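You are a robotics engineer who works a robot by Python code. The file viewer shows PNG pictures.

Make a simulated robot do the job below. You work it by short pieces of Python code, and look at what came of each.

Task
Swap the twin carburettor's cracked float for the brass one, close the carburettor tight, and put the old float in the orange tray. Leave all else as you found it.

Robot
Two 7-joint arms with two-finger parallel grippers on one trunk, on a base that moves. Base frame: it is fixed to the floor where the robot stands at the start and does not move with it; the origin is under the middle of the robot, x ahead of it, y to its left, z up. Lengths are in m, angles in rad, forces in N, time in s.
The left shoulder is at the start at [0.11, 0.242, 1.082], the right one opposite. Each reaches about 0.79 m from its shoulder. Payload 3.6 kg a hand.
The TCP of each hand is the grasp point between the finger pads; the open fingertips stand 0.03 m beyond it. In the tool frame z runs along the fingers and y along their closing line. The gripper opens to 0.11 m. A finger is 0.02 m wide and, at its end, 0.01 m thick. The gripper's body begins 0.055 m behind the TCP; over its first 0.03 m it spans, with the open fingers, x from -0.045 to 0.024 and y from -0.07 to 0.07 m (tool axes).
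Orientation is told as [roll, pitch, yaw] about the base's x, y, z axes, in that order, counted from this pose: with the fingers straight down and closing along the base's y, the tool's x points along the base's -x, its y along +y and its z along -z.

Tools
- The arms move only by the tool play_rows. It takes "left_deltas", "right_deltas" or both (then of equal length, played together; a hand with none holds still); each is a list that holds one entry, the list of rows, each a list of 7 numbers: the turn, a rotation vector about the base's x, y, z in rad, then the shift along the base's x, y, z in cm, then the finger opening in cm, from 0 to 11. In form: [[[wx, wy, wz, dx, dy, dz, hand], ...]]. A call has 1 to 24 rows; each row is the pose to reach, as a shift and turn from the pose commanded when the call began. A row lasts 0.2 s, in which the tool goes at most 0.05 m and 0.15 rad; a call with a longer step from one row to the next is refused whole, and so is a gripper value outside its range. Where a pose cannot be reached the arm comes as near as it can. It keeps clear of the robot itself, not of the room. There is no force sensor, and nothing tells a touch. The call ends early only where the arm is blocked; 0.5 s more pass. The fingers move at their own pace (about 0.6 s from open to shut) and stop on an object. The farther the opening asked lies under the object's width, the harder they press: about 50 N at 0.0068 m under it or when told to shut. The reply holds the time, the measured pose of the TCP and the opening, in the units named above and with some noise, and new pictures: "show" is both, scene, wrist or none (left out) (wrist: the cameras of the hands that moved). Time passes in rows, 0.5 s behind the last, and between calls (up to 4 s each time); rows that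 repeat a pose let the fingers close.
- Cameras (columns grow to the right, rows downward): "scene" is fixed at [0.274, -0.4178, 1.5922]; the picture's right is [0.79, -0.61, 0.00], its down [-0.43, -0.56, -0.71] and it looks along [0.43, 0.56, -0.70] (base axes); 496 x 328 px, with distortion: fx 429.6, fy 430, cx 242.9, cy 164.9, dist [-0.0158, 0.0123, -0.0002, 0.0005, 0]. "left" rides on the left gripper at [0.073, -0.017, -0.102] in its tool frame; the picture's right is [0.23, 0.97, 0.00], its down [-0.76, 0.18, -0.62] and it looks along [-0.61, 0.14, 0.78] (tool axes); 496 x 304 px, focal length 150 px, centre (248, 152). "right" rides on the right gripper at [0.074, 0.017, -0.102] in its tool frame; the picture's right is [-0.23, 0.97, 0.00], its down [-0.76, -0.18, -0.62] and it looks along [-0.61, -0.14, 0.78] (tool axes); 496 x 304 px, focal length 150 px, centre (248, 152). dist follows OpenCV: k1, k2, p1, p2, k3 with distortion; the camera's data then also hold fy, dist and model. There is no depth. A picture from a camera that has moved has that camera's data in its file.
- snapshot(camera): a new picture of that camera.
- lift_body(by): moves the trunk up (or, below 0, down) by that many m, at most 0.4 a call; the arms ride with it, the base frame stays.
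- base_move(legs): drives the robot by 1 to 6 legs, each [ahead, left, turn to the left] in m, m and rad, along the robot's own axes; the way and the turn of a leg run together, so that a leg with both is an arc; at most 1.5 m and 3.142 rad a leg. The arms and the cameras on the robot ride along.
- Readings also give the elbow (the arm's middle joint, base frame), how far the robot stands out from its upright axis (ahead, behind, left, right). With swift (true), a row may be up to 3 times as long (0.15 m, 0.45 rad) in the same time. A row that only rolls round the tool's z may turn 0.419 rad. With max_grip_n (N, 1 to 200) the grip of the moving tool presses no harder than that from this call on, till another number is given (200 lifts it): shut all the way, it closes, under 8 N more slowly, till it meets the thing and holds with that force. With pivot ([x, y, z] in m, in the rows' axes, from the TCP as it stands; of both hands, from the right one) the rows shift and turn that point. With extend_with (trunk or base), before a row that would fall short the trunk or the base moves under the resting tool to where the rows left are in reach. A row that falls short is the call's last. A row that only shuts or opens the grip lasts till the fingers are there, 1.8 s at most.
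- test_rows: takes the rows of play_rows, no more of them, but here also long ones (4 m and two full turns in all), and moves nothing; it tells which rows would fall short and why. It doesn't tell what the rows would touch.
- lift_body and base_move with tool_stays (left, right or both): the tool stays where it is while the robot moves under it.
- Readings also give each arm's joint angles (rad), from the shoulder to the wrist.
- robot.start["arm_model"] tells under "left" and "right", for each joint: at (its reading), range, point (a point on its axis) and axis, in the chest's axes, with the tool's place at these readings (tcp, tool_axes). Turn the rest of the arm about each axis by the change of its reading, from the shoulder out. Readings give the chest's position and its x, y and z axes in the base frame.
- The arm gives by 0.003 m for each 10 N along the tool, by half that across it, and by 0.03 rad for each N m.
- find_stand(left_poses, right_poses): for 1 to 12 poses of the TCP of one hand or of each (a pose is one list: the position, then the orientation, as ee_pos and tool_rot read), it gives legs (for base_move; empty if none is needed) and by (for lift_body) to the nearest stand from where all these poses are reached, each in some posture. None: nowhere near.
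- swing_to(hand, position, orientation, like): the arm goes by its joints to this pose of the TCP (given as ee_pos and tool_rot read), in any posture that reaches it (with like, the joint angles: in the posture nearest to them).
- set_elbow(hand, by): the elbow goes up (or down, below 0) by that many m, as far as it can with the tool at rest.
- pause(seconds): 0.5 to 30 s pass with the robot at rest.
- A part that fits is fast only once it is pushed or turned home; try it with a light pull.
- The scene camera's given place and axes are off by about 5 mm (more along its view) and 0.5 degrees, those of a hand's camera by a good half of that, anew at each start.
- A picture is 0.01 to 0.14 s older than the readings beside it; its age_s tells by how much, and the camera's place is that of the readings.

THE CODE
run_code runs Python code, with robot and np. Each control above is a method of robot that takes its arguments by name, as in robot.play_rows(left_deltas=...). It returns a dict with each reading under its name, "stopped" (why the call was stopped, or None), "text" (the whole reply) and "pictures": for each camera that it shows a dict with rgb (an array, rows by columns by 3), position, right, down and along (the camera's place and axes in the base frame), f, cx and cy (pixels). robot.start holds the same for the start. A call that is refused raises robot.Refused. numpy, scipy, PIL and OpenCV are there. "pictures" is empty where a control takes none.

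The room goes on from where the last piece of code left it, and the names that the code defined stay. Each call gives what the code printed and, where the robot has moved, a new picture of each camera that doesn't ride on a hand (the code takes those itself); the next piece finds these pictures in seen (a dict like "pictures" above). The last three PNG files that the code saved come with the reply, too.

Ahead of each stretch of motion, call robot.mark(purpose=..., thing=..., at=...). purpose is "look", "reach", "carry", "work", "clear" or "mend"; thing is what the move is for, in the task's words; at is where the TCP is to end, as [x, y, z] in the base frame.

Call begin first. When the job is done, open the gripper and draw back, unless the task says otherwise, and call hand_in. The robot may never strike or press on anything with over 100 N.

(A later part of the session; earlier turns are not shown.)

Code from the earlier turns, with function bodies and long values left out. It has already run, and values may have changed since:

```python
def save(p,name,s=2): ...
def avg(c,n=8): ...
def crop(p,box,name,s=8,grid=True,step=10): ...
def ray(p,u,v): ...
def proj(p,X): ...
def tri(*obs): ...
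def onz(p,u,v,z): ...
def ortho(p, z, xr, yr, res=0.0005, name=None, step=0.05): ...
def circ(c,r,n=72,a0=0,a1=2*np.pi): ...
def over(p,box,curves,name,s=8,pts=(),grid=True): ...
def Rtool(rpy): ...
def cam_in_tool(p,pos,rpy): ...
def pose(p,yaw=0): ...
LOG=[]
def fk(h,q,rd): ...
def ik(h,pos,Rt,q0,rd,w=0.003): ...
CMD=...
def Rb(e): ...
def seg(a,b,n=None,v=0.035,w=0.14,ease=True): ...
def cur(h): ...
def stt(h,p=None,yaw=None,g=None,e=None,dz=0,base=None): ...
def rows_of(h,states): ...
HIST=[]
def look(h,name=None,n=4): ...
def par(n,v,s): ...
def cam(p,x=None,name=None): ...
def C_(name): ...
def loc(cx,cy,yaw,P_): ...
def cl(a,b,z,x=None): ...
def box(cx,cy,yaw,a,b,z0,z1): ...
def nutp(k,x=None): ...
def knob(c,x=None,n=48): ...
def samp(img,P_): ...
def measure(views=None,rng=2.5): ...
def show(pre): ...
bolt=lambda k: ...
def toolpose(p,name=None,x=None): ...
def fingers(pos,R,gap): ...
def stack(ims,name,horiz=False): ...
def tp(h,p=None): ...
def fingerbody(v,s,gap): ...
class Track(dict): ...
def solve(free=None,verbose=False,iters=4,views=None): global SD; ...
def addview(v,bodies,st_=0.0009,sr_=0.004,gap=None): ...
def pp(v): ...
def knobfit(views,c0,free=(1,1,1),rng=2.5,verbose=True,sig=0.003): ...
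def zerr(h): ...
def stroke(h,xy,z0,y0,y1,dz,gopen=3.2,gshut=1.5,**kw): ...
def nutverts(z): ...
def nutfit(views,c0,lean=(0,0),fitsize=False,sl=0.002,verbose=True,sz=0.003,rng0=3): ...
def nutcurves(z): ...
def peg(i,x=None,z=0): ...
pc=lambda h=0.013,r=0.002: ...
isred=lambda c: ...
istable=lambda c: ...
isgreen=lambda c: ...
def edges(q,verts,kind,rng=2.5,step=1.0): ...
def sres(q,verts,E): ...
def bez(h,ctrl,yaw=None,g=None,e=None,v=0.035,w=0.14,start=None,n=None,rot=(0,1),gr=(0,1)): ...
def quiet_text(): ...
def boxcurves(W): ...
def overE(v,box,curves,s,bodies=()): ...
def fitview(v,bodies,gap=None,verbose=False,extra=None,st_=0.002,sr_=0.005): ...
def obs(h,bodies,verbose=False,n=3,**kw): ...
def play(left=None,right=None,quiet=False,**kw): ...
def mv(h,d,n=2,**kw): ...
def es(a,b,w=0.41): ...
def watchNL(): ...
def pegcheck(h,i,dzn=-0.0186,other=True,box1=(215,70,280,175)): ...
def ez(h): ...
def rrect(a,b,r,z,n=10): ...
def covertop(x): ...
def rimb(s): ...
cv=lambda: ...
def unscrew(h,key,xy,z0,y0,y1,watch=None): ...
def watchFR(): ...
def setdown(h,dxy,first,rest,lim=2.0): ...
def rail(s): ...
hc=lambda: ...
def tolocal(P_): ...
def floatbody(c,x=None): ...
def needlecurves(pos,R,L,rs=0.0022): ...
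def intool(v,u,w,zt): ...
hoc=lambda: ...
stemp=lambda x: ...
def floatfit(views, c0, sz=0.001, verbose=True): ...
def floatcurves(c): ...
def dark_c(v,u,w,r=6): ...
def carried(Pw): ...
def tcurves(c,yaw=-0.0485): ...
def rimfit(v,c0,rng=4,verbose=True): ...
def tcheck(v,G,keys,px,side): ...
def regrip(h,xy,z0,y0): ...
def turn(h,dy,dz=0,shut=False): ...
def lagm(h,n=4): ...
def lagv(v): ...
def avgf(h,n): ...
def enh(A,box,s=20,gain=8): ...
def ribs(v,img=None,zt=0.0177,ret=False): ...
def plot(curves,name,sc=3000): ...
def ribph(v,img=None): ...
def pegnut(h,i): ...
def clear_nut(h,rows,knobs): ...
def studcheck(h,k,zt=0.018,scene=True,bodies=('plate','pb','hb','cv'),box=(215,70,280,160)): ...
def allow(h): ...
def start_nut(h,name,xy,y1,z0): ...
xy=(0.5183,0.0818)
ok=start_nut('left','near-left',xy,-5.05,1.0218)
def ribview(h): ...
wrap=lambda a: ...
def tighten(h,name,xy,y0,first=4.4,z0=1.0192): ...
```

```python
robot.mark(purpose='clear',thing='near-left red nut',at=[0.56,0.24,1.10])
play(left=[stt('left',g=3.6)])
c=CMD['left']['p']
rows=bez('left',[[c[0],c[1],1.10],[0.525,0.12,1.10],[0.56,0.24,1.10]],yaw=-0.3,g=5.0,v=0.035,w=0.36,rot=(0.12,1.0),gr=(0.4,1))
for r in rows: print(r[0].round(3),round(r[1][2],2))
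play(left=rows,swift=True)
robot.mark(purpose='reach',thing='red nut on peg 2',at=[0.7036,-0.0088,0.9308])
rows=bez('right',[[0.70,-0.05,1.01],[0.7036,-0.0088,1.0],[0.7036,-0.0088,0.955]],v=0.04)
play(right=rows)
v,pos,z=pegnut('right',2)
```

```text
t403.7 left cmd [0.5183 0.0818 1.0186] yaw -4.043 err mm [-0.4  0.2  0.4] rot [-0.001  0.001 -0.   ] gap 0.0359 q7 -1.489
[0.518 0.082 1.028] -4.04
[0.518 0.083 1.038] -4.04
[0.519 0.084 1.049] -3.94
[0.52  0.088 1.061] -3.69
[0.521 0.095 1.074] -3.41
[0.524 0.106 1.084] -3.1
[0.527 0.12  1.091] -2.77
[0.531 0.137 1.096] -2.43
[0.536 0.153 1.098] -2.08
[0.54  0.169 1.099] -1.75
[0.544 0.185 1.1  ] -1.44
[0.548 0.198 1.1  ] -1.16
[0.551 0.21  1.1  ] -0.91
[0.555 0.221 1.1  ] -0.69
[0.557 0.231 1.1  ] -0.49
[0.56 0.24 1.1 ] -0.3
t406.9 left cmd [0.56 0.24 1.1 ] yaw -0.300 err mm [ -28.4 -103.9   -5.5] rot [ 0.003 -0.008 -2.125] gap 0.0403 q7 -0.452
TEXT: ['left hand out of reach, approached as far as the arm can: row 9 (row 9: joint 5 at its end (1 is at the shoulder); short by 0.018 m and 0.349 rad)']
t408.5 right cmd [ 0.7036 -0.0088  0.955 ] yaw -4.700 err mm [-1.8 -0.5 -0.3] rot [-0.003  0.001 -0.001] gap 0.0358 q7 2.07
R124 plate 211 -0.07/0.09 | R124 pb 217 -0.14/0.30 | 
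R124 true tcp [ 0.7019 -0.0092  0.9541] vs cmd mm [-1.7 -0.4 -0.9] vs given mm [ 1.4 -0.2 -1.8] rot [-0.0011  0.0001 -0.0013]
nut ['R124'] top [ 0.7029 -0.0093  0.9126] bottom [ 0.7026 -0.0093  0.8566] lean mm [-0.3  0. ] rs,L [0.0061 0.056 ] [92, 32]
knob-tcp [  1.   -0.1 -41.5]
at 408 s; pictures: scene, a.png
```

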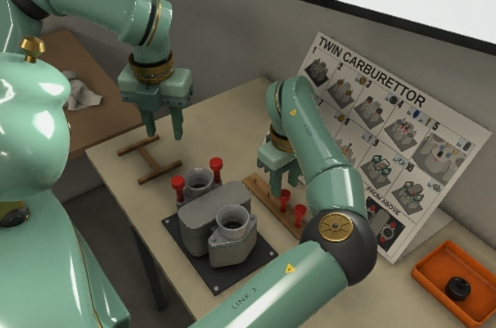

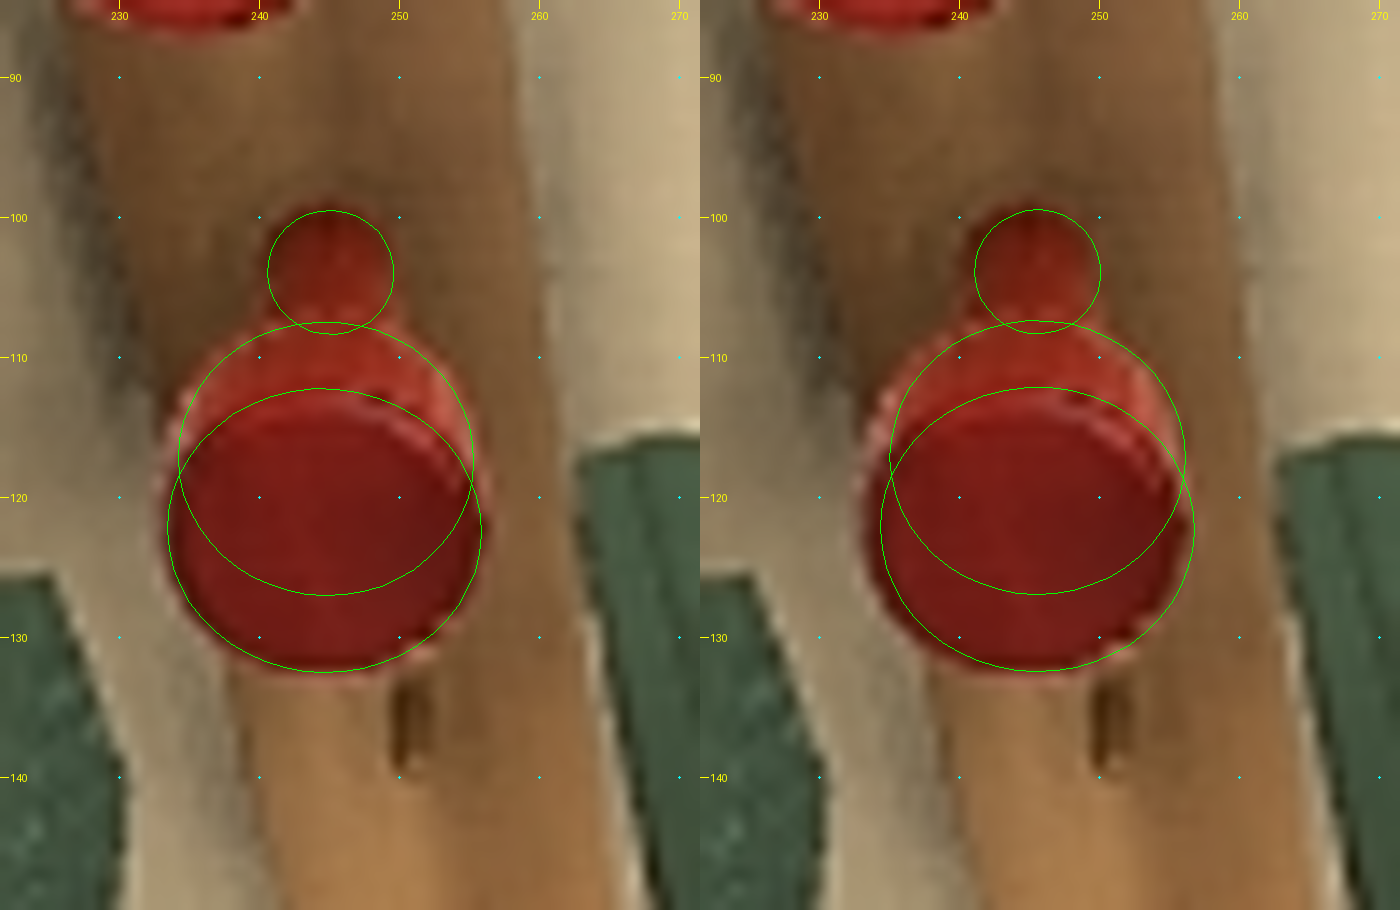

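```python
r=LOG[-1]; print(r['text'])
CMD['left']=dict(p=np.array(r['left_ee_pos'])+[0.001,0,0],e=np.array([0,0,r['left_tool_rot'][2]]),g=4.0)
for tgt,yw in(([0.58,0.24,1.09],-2.425),([0.60,0.23,1.07],-1.5),([0.62,0.22,1.08],-0.3)):
    rows=bez('left',[tgt],yaw=yw,g=4.0,v=0.04,w=0.19)
    t=robot.test_rows(left_deltas=[rows_of('left',rows)]); print(tgt,yw,len(rows),t['text'][:400])
```

```text
clock: 408.5
left_ee_pos: [0.5316, 0.1356, 1.0941]
left_tool_rot: [0.007, 0.001, -2.425]
left_finger_gap: 0.0403
left_joint angles: [2.552, 0.663, -1.716, 2.03, 2.85, -1.953, -0.452]
left_elbow: [0.4391, 0.4109, 1.2589]
right_ee_pos: [0.7018, -0.0093, 0.9547]
right_tool_rot: [0.001, 0.003, 1.582]
right_finger_gap: 0.0358
right_joint angles: [2.023, 0.133, -1.682, 1.26, -1.96, 1.888, 2.07]
right_elbow: [0.5491, -0.2535, 1.1449]
right joints allow a turn about the tool's z of: [1.222, -5.061]
trunk travel left (down, up): [-0.2, 0.563]
robot x, y, heading: [0.133, 0.0016, -0.002]
stands out: [0.626, 0.276, 0.476, 0.321]
chest position: [0.2218, -0.0012, 1.0895]
chest axes: [[0.9685, 0.0, -0.249], [0.0, 1.0, 0.0], [0.249, 0.0, 0.9685]]
[0.58, 0.24, 1.09] -2.425 4 every row is in reach
[0.6, 0.23, 1.07] -1.5 7 every row is in reach
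[0.62, 0.22, 1.08] -0.3 15 every row is in reach
at 408 s; pictures: scene
```

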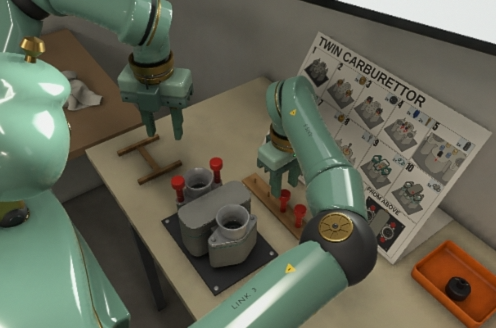

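```python
robot.mark(purpose='clear',thing='near-left red nut',at=[0.62,0.22,1.08])
play(left=rows,swift=True)
robot.mark(purpose='reach',thing='red nut on peg 2',at=[0.7046,-0.0089,0.9308])
play(right=seg(cur('right'),stt('right',[0.7046,-0.0089,0.9308],g=3.2),n=3))
v,pos,z=pegnut('right',2)
rows=bez('right',[[0.7046,-0.0089,1.05],[0.70,-0.015,1.11],[0.56,-0.05,1.10],[0.502,-0.0325,1.105],[0.507,-0.0325,1.085],[0.5105,-0.0325,1.0335]],yaw=0.65,v=0.036,w=0.42,rot=(0.1,0.95),start=stt('right',g=1.5))
for r in rows: print(r[0].round(3),round(r[1][2],2))
print(clear_nut('right',rows,['FL','NL']))
print(robot.test_rows(right_deltas=[rows_of('right',rows)])['text'][:500])
```

```text
t412.0 left cmd [0.62 0.22 1.08] yaw -0.300 err mm [-2.2  2.3  0.8] rot [ 0.004  0.003 -0.   ] gap 0.0403 q7 1.251
t412.9 right cmd [ 0.7046 -0.0089  0.9308] yaw -4.700 err mm [-2.  -0.7  0. ] rot [-0.003  0.001 -0.001] gap 0.0329 q7 2.094
R125 plate 191 -0.03/0.08 | R125 pb 173 -0.00/0.47 | 
R125 true tcp [ 0.7033 -0.0098  0.9309] vs cmd mm [-1.3 -0.9  0.1] vs given mm [ 0.5 -0.7 -1. ] rot [-0.0011 -0.0002  0.0007]
nut ['R125'] top [ 0.7035 -0.0092  0.9124] bottom [ 0.7025 -0.0098  0.8564] lean mm [-1.  -0.6] rs,L [0.0061 0.056 ] [103, 41]
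knob-tcp [  0.2   0.6 -18.4]
[ 0.705 -0.009  0.943] -4.7
[ 0.704 -0.009  0.956] -4.7
[ 0.704 -0.009  0.97 ] -4.63
[ 0.703 -0.01   0.986] -4.36
[ 0.7   -0.011  1.002] -4.06
[ 0.696 -0.012  1.02 ] -3.73
[ 0.688 -0.014  1.039] -3.37
[ 0.676 -0.017  1.056] -2.99
[ 0.659 -0.021  1.07 ] -2.59
[ 0.639 -0.024  1.081] -2.18
[ 0.618 -0.028  1.089] -1.77
[ 0.596 -0.031  1.093] -1.38
[ 0.575 -0.033  1.095] -1.0
[ 0.554 -0.034  1.094] -0.64
[ 0.536 -0.034  1.091] -0.31
[ 0.521 -0.034  1.085] -0.01
[ 0.512 -0.033  1.073] 0.26
[ 0.509 -0.033  1.059] 0.51
[ 0.51  -0.033  1.046] 0.65
[ 0.51  -0.032  1.034] 0.65
{'FL': np.float64(90.3), 'NL': np.float64(96.6), 'TL': np.float64(86.7), 'TR': np.float64(5.9)}
every row is in reach
at 413 s; pictures: scene, a.png
```

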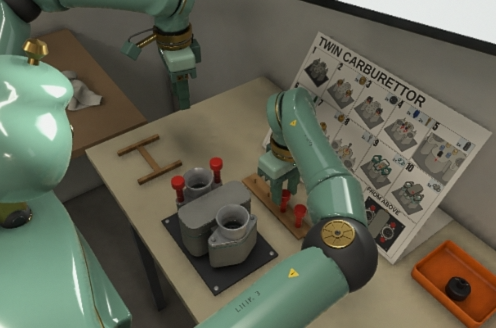

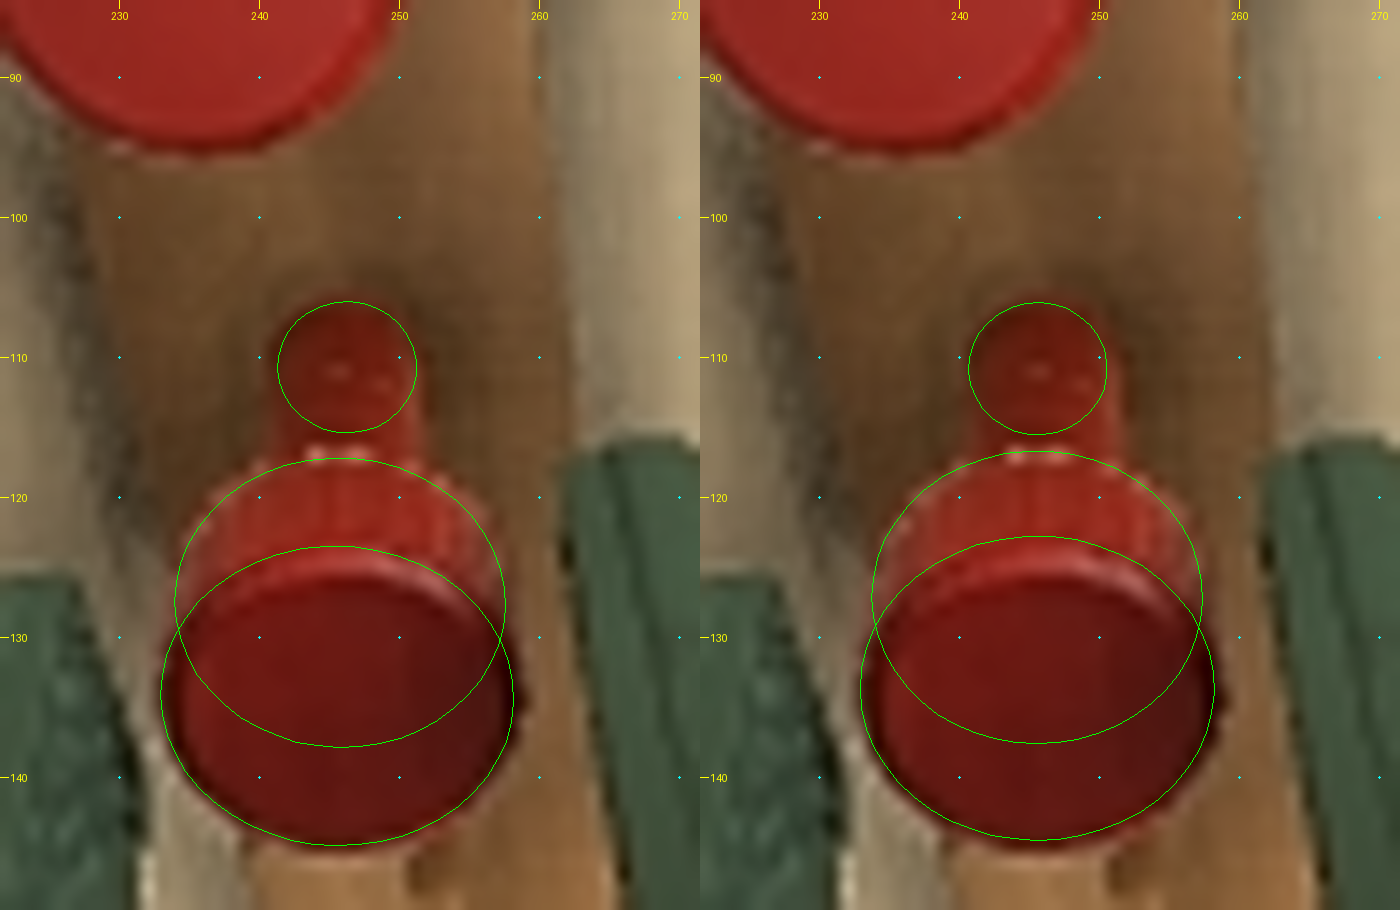

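```python
_play0=play
def play(left=None,right=None,quiet=False,**kw):
    r=_play0(left=left,right=right,quiet=quiet,**kw)
    if 'out of reach' in r['text']: raise RuntimeError('fell short')
    return r
play(right=[stt('right',g=1.5)])
robot.mark(purpose='carry',thing='red nut: to the near-right stud',at=[0.5105,-0.0325,1.022])
play(right=rows,swift=True); allow('right')
v,z,bot=studcheck('right','NR',zt=0.0183)
def side(h,v,z,k):
    vl,pl,Rl=obs(h,['plate','pb','hb','cv'],True); s=np.r_[nutp(k)[:2],0.955]
    z2,b2=nutfit([v,vl],z[:3],lean=z[3:5],sz=0.001); print('two views stud-bot',((s-b2)*1000).round(1))
    u,w=proj(C_(vl),s+[0,0,0.02]).astype(int); print(u,w)
    if 30<u<466 and 30<w<274: over(C_(vl),(u-30,w-30,u+30,w+30),nutcurves(z2)+[np.array([np.r_[s[:2],0.9455],s])],'c.png',14)
side('left',v,z,'NR')
```

```text
t413.5 right cmd [ 0.7046 -0.0089  0.9308] yaw -4.700 err mm [-2.  -0.2  0.1] rot [-0.005 -0.001 -0.001] gap 0.0234 q7 2.096
t417.9 right cmd [ 0.5105 -0.0325  1.0335] yaw 0.650 err mm [-0.5 -1.7  0.2] rot [0.002 0.004 0.001] gap 0.0231 q7 -2.716
["right joints allow a turn about the tool's z of: [5.76, -0.175]"]
R126 plate 207 -0.04/0.15 | R126 pb 26 -0.09/0.16 | R126 hb 164 -0.08/0.34 | R126 cv 130 -0.01/0.21 | 
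R126 true tcp [ 0.5091 -0.0341  1.0328] vs cmd mm [-1.4 -1.6 -0.7] vs given mm [ 0.4 -0.9 -1.7] rot [ 0.006  -0.0016 -0.0017]
nut ['R126'] top [ 0.5091 -0.0342  1.0162] bottom [ 0.5082 -0.0338  0.9602] lean mm [-0.9  0.4] rs,L [0.0061 0.056 ] [58, 41]
top in tool [ 0.1 -0.2 16.6] bot [ 0.9  0.5 72.6] | stud-bot [ 1.4  0.8 -5.2]
scene stud-bot [ 0.7  0.7 -5.2]
L128 plate 124 -0.03/0.09 | L128 pb 165 0.00/0.09 | L128 cv 194 -0.06/0.27 | 
L128 true tcp [0.6167 0.2224 1.082 ] vs cmd mm [-3.3  2.4  2. ] vs given mm [-1.4  0.4  1.2] rot [ 0.0039 -0.0004 -0.0041]
nut ['R126', 'L128'] top [ 0.5094 -0.034   1.0156] bottom [ 0.5089 -0.0337  0.9596] lean mm [-0.6  0.3] rs,L [0.0061 0.056 ] [57, 41, 33]
two views stud-bot [ 0.7  0.7 -4.6]
-8 12
at 418 s; pictures: scene, a.png, b.png
```

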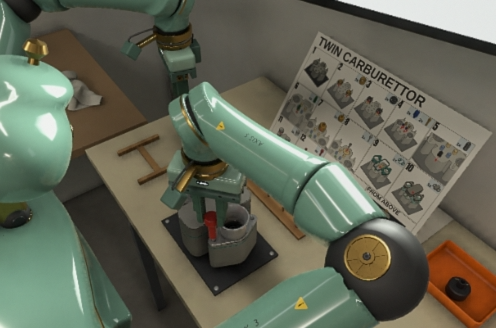

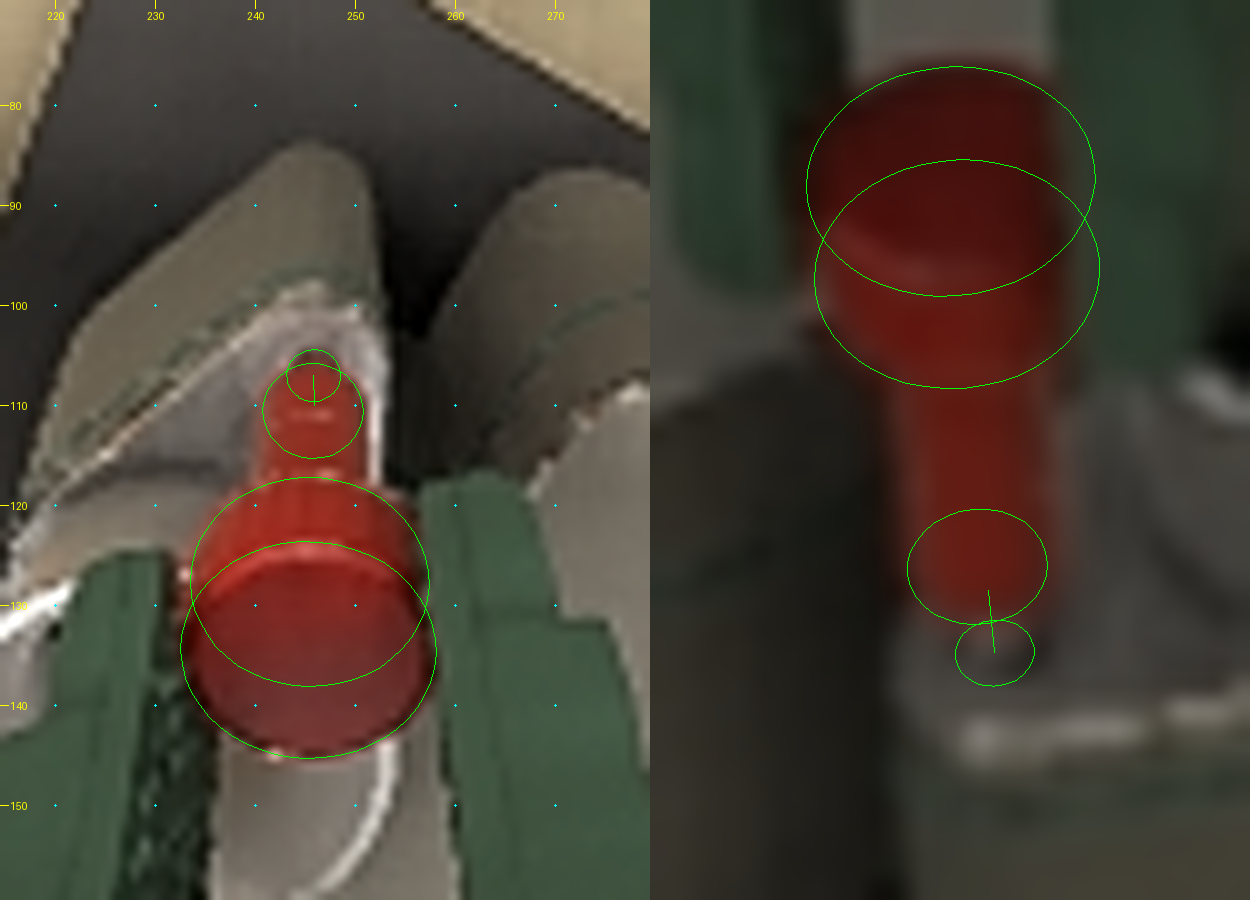

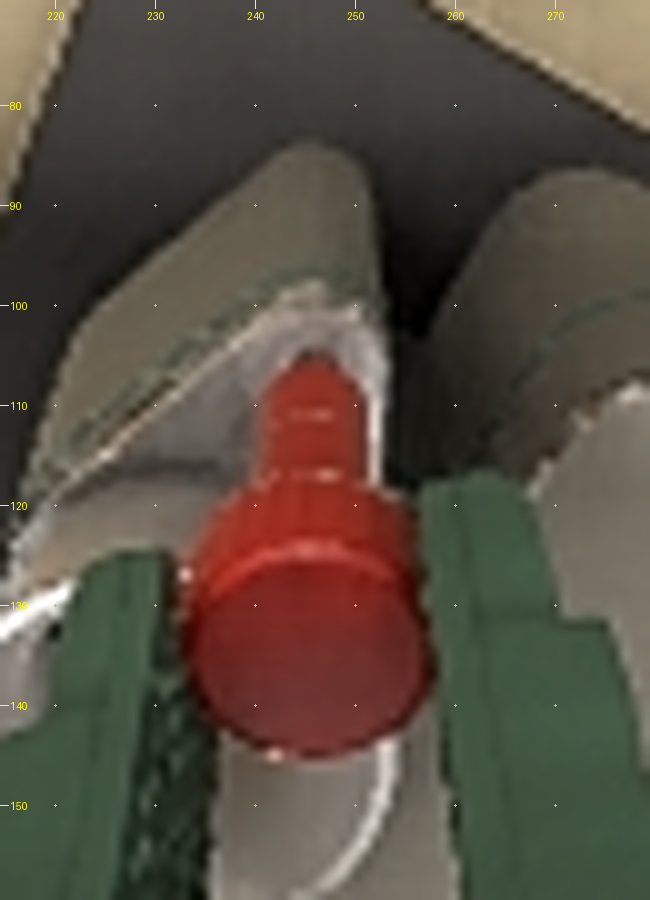

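```python
ok=setdown('right',(0.0008,0.0006),0.0115,0)
v,z,bot=studcheck('right','NR',zt=0.0175)
```

```text
t419.0 right cmd [ 0.5113 -0.0319  1.022 ] yaw 0.650 err mm [-2.7 -1.4  1.6] rot [-0.001  0.003 -0.003] gap 0.0231 q7 -2.693
ez 0.6 1.7
R129 plate 213 -0.04/0.17 | R129 pb 24 -0.01/0.12 | R129 hb 164 0.02/0.30 | R129 cv 130 -0.01/0.26 | 
R129 true tcp [ 0.5089 -0.0336  1.0226] vs cmd mm [-2.4 -1.7  0.6] vs given mm [ 0.5  0.4 -1.2] rot [ 0.0035 -0.0015 -0.0048]
nut ['R129'] top [ 0.5089 -0.0337  1.006 ] bottom [ 0.5083 -0.0337  0.95  ] lean mm [-0.6 -0. ] rs,L [0.0061 0.056 ] [58, 41]
top in tool [ 0.2 -0.1 16.6] bot [ 0.9  0.1 72.6] | stud-bot [1.3 0.7 5. ]
scene stud-bot [0.8 0.7 5. ]
at 419 s; pictures: scene, a.png, b.png
```

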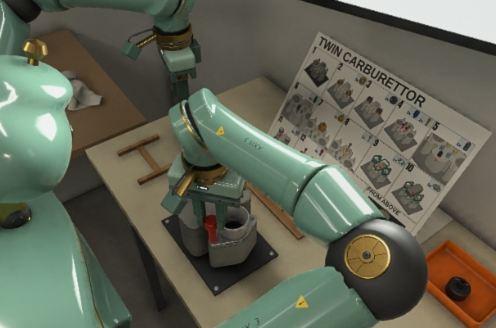

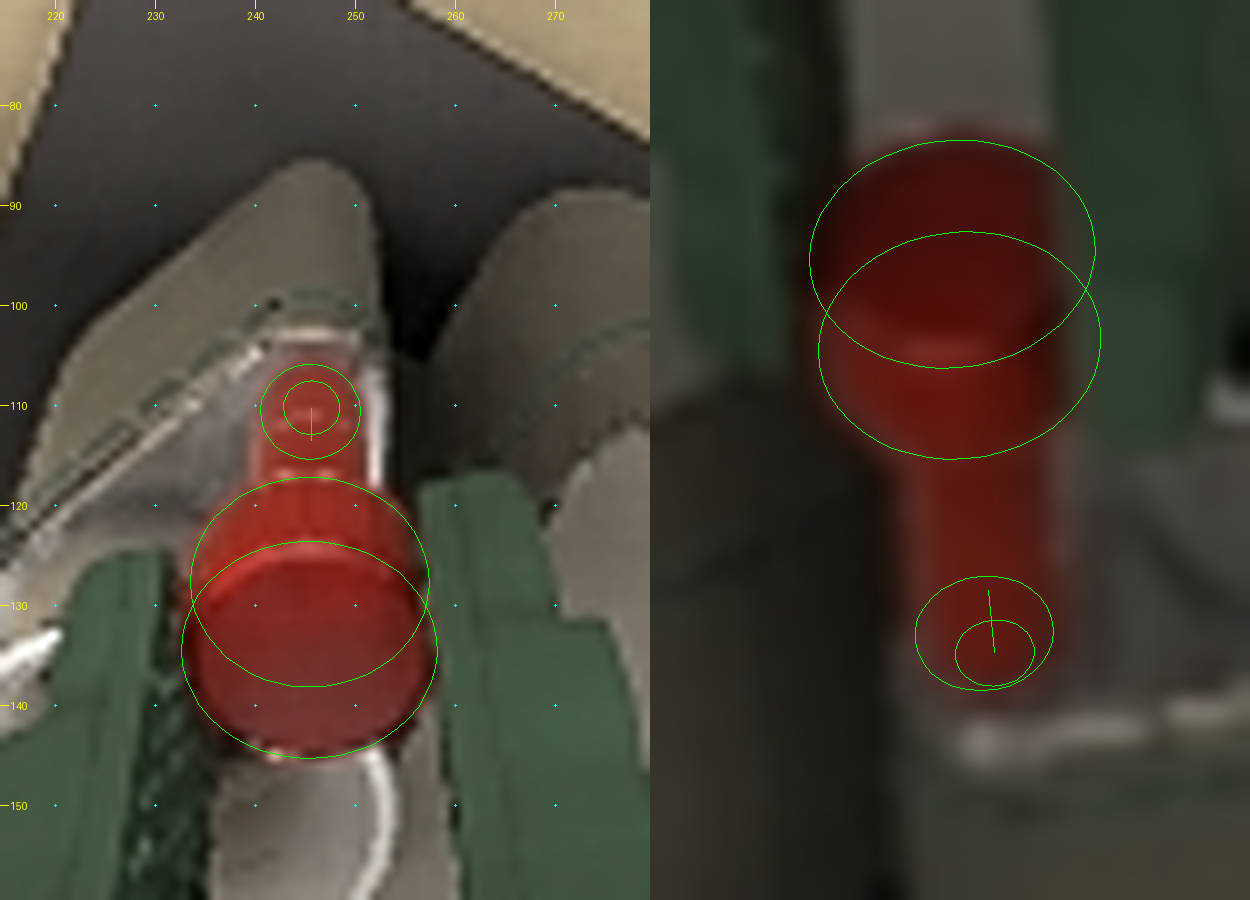

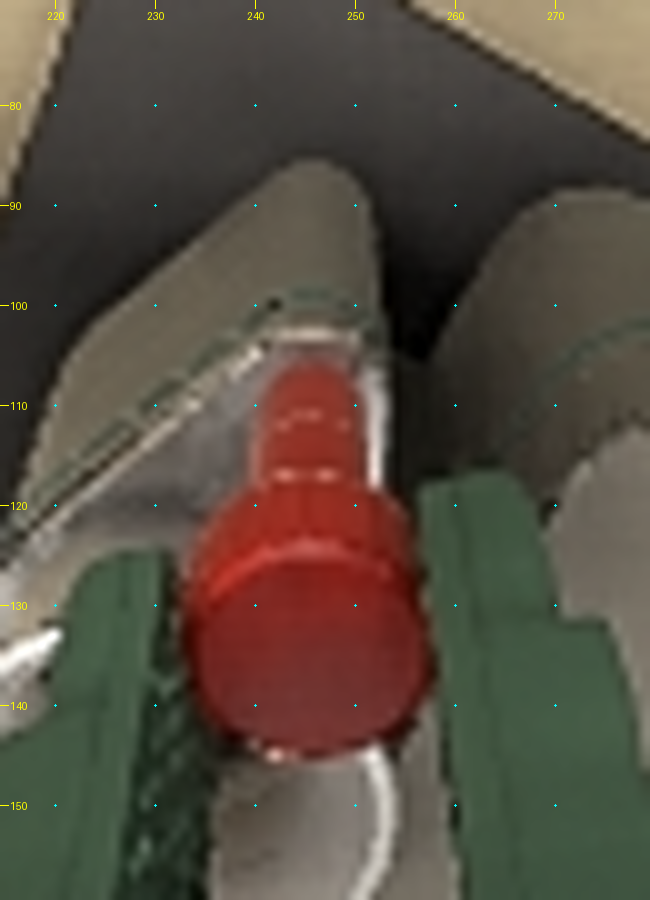

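```python
xy=(0.5110,-0.0321)
ok=start_nut('right','near-right',xy,-4.95,1.021); print('caught',ok)
if ok:
    for i in range(3):
        e=stroke('right',xy,1.0215-0.001*i,0.65,-4.95,-0.001)
    d=tighten('right','near-right',xy,0.65,first=5.0,z0=1.019)
```

```text
t422.5 right cmd [ 0.511  -0.0321  1.02  ] yaw -4.950 err mm [-2.3 -0.4  2.5] rot [0.    0.002 0.005] gap 0.0234 q7 2.843
["right joints allow a turn about the tool's z of: [0.175, -5.934]"]
t423.0 right cmd [ 0.511  -0.0321  1.0255] yaw -4.950 err mm [-2.3 -0.3 -3. ] rot [-0.002  0.001  0.004] gap 0.0234 q7 2.847
ez 2.7 -2.7
caught True
t431.0 right cmd [ 0.511  -0.0321  1.0205] yaw -4.950 err mm [-1.8 -0.6 -0.3] rot [-0.004  0.004  0.004] gap 0.0232 q7 2.848
cam err [-2.3 -0.1  1.2]
t438.8 right cmd [ 0.511  -0.0321  1.0195] yaw -4.950 err mm [-2.3 -0.3  2.1] rot [0.    0.001 0.003] gap 0.0233 q7 2.855
cam err [-3.3  0.1  2.3]
t446.6 right cmd [ 0.511  -0.0321  1.0185] yaw -4.950 err mm [-1.7 -0.3 -0.7] rot [0.003 0.002 0.002] gap 0.0231 q7 2.862
cam err [-2.6  0.7  1.9]
t454.3 right cmd [ 0.511  -0.0321  1.0184] yaw -4.350 err mm [-3.9 -1.5  0. ] rot [-0.003  0.004  0.01 ] gap 0.0232 q7 2.265
R131 true tcp [ 0.5101 -0.0335  1.0186] vs cmd mm [-0.9 -1.4  0.2] vs given mm [ 3.   0.  -1.5] rot [0.0016 0.0095 0.0113]
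   rib phase 2.16 amp 367
t455.0 right cmd [ 0.511  -0.0321  1.0184] yaw -4.743 err mm [-3.6 -1.4 -0.1] rot [ 0.002 -0.     0.01 ] gap 0.0232 q7 2.655
R132 true tcp [ 0.51   -0.0335  1.0186] vs cmd mm [-1.  -1.4  0.2] vs given mm [ 1.8 -1.  -0.6] rot [0.005  0.0038 0.0101]
   rib phase -1.10 amp 298
phase change 3.03 (0: turns with the fingers, +-3.1: stands)
at 455 s; pictures: scene, a.png
```

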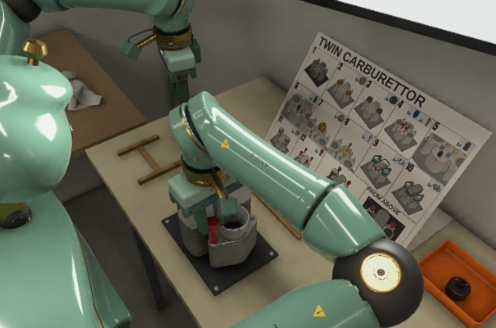

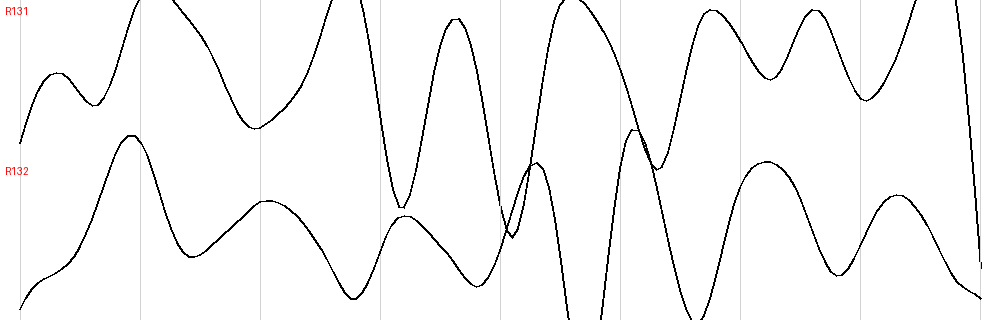

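```python
robot.mark(purpose='clear',thing='near-right red nut',at=[0.511,-0.0321,1.05])
play(right=[stt('right',g=3.6)])
robot.mark(purpose='reach',thing='red nut on peg 3',at=[0.7020,-0.0585,0.9308])
rows=bez('right',[[0.511,-0.0321,1.10],[0.52,-0.034,1.075],[0.702,-0.0585,1.06],[0.702,-0.0585,1.01],[0.702,-0.0585,0.955]],yaw=-4.7,v=0.036)
for r in rows: print(r[0].round(3),round(r[1][2],2))
t=robot.test_rows(right_deltas=[rows_of('right',rows)])['text']; print(t[:300])
assert 'every row is in reach' in t
play(right=rows)
v,pos,z=pegnut('right',3)
```

```text
t455.6 right cmd [ 0.511  -0.0321  1.0184] yaw -4.743 err mm [-0.9 -0.8 -0.1] rot [0.002 0.002 0.001] gap 0.0365 q7 2.662
[ 0.511 -0.032  1.037] -4.74
[ 0.517 -0.033  1.058] -4.74
[ 0.538 -0.036  1.07 ] -4.73
[ 0.567 -0.04   1.069] -4.73
[ 0.599 -0.045  1.062] -4.72
[ 0.632 -0.049  1.05 ] -4.72
[ 0.661 -0.053  1.035] -4.71
[ 0.684 -0.056  1.016] -4.71
[ 0.697 -0.058  0.995] -4.71
[ 0.701 -0.058  0.974] -4.7
[ 0.702 -0.058  0.955] -4.7
every row is in reach
t458.2 right cmd [ 0.702  -0.0585  0.955 ] yaw -4.700 err mm [-0.8 -2.8 -1.1] rot [-0.001  0.006  0.002] gap 0.0365 q7 2.039
R133 plate 272 -0.00/0.11 | R133 pb 142 -0.19/0.25 | 
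R133 true tcp [ 0.7017 -0.0613  0.9535] vs cmd mm [-0.3 -2.8 -1.5] vs given mm [ 1.7 -0.7  0. ] rot [ 0.0009  0.004  -0.0032]
nut ['R133'] top [ 0.7003 -0.0592  0.9126] bottom [ 0.6999 -0.0595  0.8566] lean mm [-0.5 -0.4] rs,L [0.0061 0.056 ] [91, 32]
knob-tcp [ -1.3   2.2 -40.9]
at 458 s; pictures: scene, a.png
```

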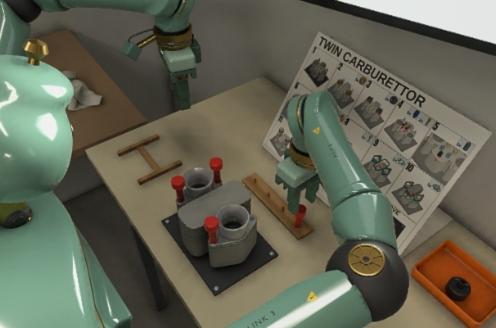

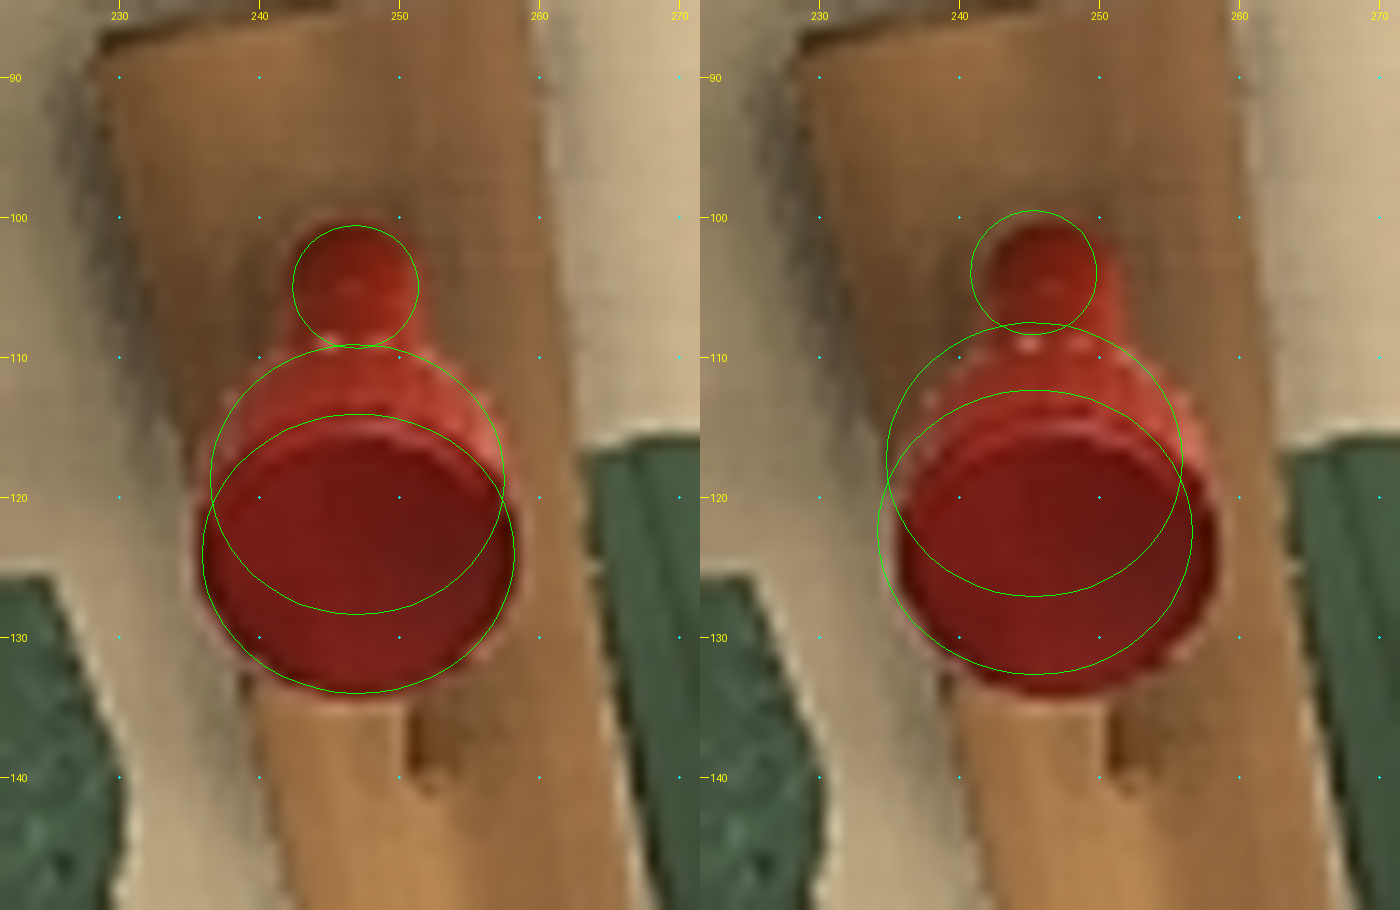

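```python
play(right=seg(cur('right'),stt('right',[0.7009,-0.0568,0.9312],g=3.2),n=3))
v,pos,z=pegnut('right',3)
rows=bez('right',[[0.7009,-0.0568,1.02],[0.695,-0.056,1.08],[0.61,-0.04,1.08],[0.598,-0.0361,1.07],[0.595,-0.0361,1.0335]],yaw=0.5,v=0.036,w=0.42,rot=(0.1,0.97),start=stt('right',g=1.5))
for r in rows: print(r[0].round(3),round(r[1][2],2))
print(clear_nut('right',rows,['FL','NL','NR']))
print(robot.test_rows(right_deltas=[rows_of('right',rows)])['text'][:500])
```

```text
t459.5 right cmd [ 0.7009 -0.0568  0.9312] yaw -4.700 err mm [-1.3  0.   0. ] rot [-0.     0.005 -0.002] gap 0.0322 q7 2.077
R134 plate 307 0.02/0.13 | R134 pb 113 -0.12/0.26 | 
R134 true tcp [ 0.7    -0.0589  0.9312] vs cmd mm [-0.9 -2.1  0. ] vs given mm [ 1.2 -1.6 -1.2] rot [ 0.0033  0.002  -0.0054]
nut ['R134'] top [ 0.7007 -0.0593  0.9124] bottom [ 0.7001 -0.0598  0.8564] lean mm [-0.6 -0.4] rs,L [0.0061 0.056 ] [103, 41]
knob-tcp [  0.7  -0.4 -18.8]
[ 0.701 -0.057  0.94 ] -4.7
[ 0.701 -0.057  0.949] -4.7
[ 0.7   -0.057  0.958] -4.59
[ 0.7   -0.057  0.969] -4.32
[ 0.699 -0.056  0.98 ] -4.01
[ 0.697 -0.056  0.993] -3.67
[ 0.694 -0.056  1.007] -3.31
[ 0.69  -0.055  1.021] -2.92
[ 0.683 -0.053  1.035] -2.51
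[ 0.673 -0.052  1.047] -2.1
[ 0.662 -0.049  1.057] -1.7
[ 0.649 -0.047  1.064] -1.31
[ 0.636 -0.044  1.067] -0.95
[ 0.623 -0.042  1.068] -0.61
[ 0.612 -0.039  1.065] -0.3
[ 0.603 -0.038  1.059] -0.03
[ 0.598 -0.037  1.05 ] 0.23
[ 0.596 -0.036  1.042] 0.46
[ 0.595 -0.036  1.034] 0.5
{'FL': np.float64(96.2), 'NL': np.float64(124.6), 'NR': np.float64(67.3), 'TL': np.float64(87.1), 'TR': np.float64(8.5)}
every row is in reach
at 459 s; pictures: scene, a.png
```

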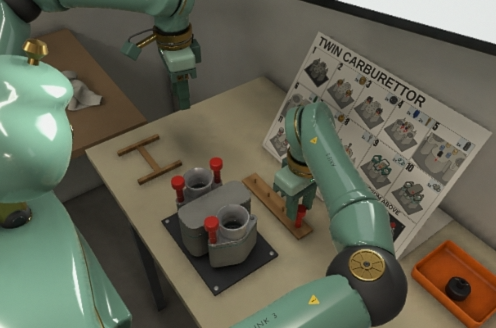

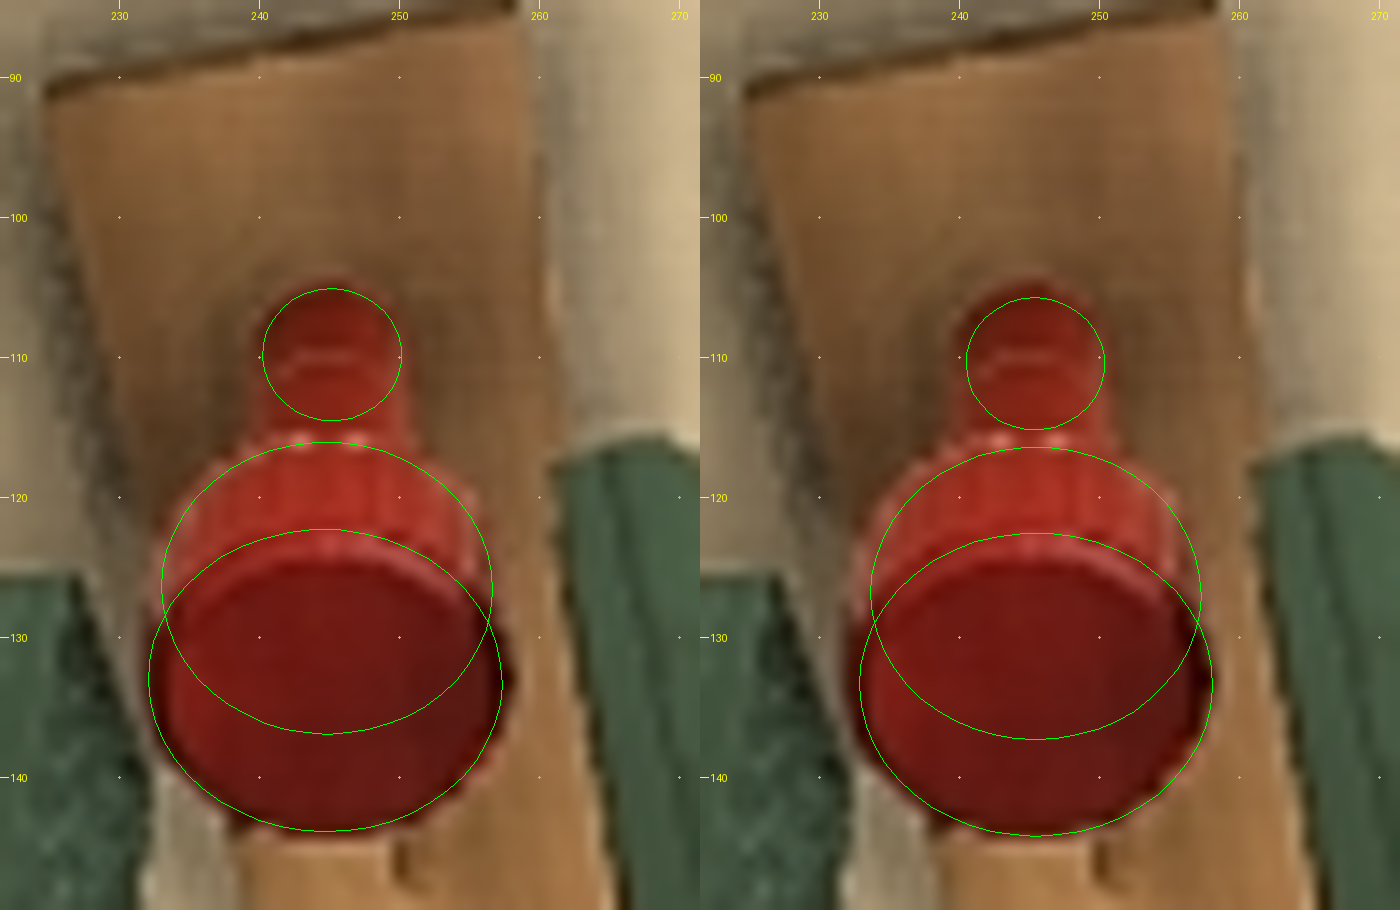

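```python
q=C_('S93'); bl=onz(q,262.5,145,0.85); o,d=ray(q,319,31.5); tl=o+d*(bl[1]-o[1])/d[1]; print(bl.round(3),tl.round(3))
xp=bl[0]+(tl[0]-bl[0])*(1.07-0.85)/(tl[2]-0.85); print('poster x at z=1.07',round(xp,3))
assert xp>0.83
play(right=[stt('right',g=1.5)])
robot.mark(purpose='carry',thing='red nut: to the far-right stud',at=[0.595,-0.0361,1.022])
play(right=rows,swift=True); allow('right')
v,z,bot=studcheck('right','FR',zt=0.0183)
side('left',v,z,'FR')
```

```text
[0.806 0.18  0.85 ] [0.962 0.18  1.106]
poster x at z=1.07 0.94
t460.0 right cmd [ 0.7009 -0.0568  0.9312] yaw -4.700 err mm [-1.4  0.3  0.1] rot [-0.002  0.006 -0.002] gap 0.0234 q7 2.077
t464.4 right cmd [ 0.595  -0.0361  1.0335] yaw 0.500 err mm [-1.5  0.6  0.9] rot [-0.     0.001 -0.001] gap 0.0234 q7 -2.847
["right joints allow a turn about the tool's z of: [5.934, 0.0]"]
R135 plate 121 0.02/0.15 | R135 pb 75 -0.15/0.19 | R135 hb 9 -0.71/0.71 | R135 cv 286 -0.04/0.19 | 
R135 true tcp [ 0.5928 -0.0351  1.0339] vs cmd mm [-2.2  1.   0.4] vs given mm [ 0.2  0.5 -0.6] rot [ 0.0049 -0.0011  0.0031]
nut ['R135'] top [ 0.5917 -0.0356  1.0155] bottom [ 0.594  -0.0359  0.9595] lean mm [ 2.3 -0.3] rs,L [0.0061 0.056 ] [73, 29]
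top in tool [ 1.3 -0.  18.4] bot [-0.4 -1.6 74.4] | stud-bot [-0.7 -1.1 -4.5]
scene stud-bot [-0.6 -1.8 -4.5]
L137 plate 123 -0.03/0.07 | L137 pb 172 0.10/0.11 | L137 cv 187 -0.05/0.28 | 
L137 true tcp [0.6163 0.2223 1.082 ] vs cmd mm [-3.7  2.3  2. ] vs given mm [-1.8  0.3  1.3] rot [ 0.0046 -0.0018 -0.0031]
nut ['R135', 'L137'] top [ 0.5918 -0.0357  1.0164] bottom [ 0.5925 -0.0362  0.9604] lean mm [ 0.7 -0.5] rs,L [0.0061 0.056 ] [75, 30, 35, 77]
two views stud-bot [ 0.7 -0.9 -5.4]
57 95
at 464 s; pictures: scene, a.png, b.png, c.png
```

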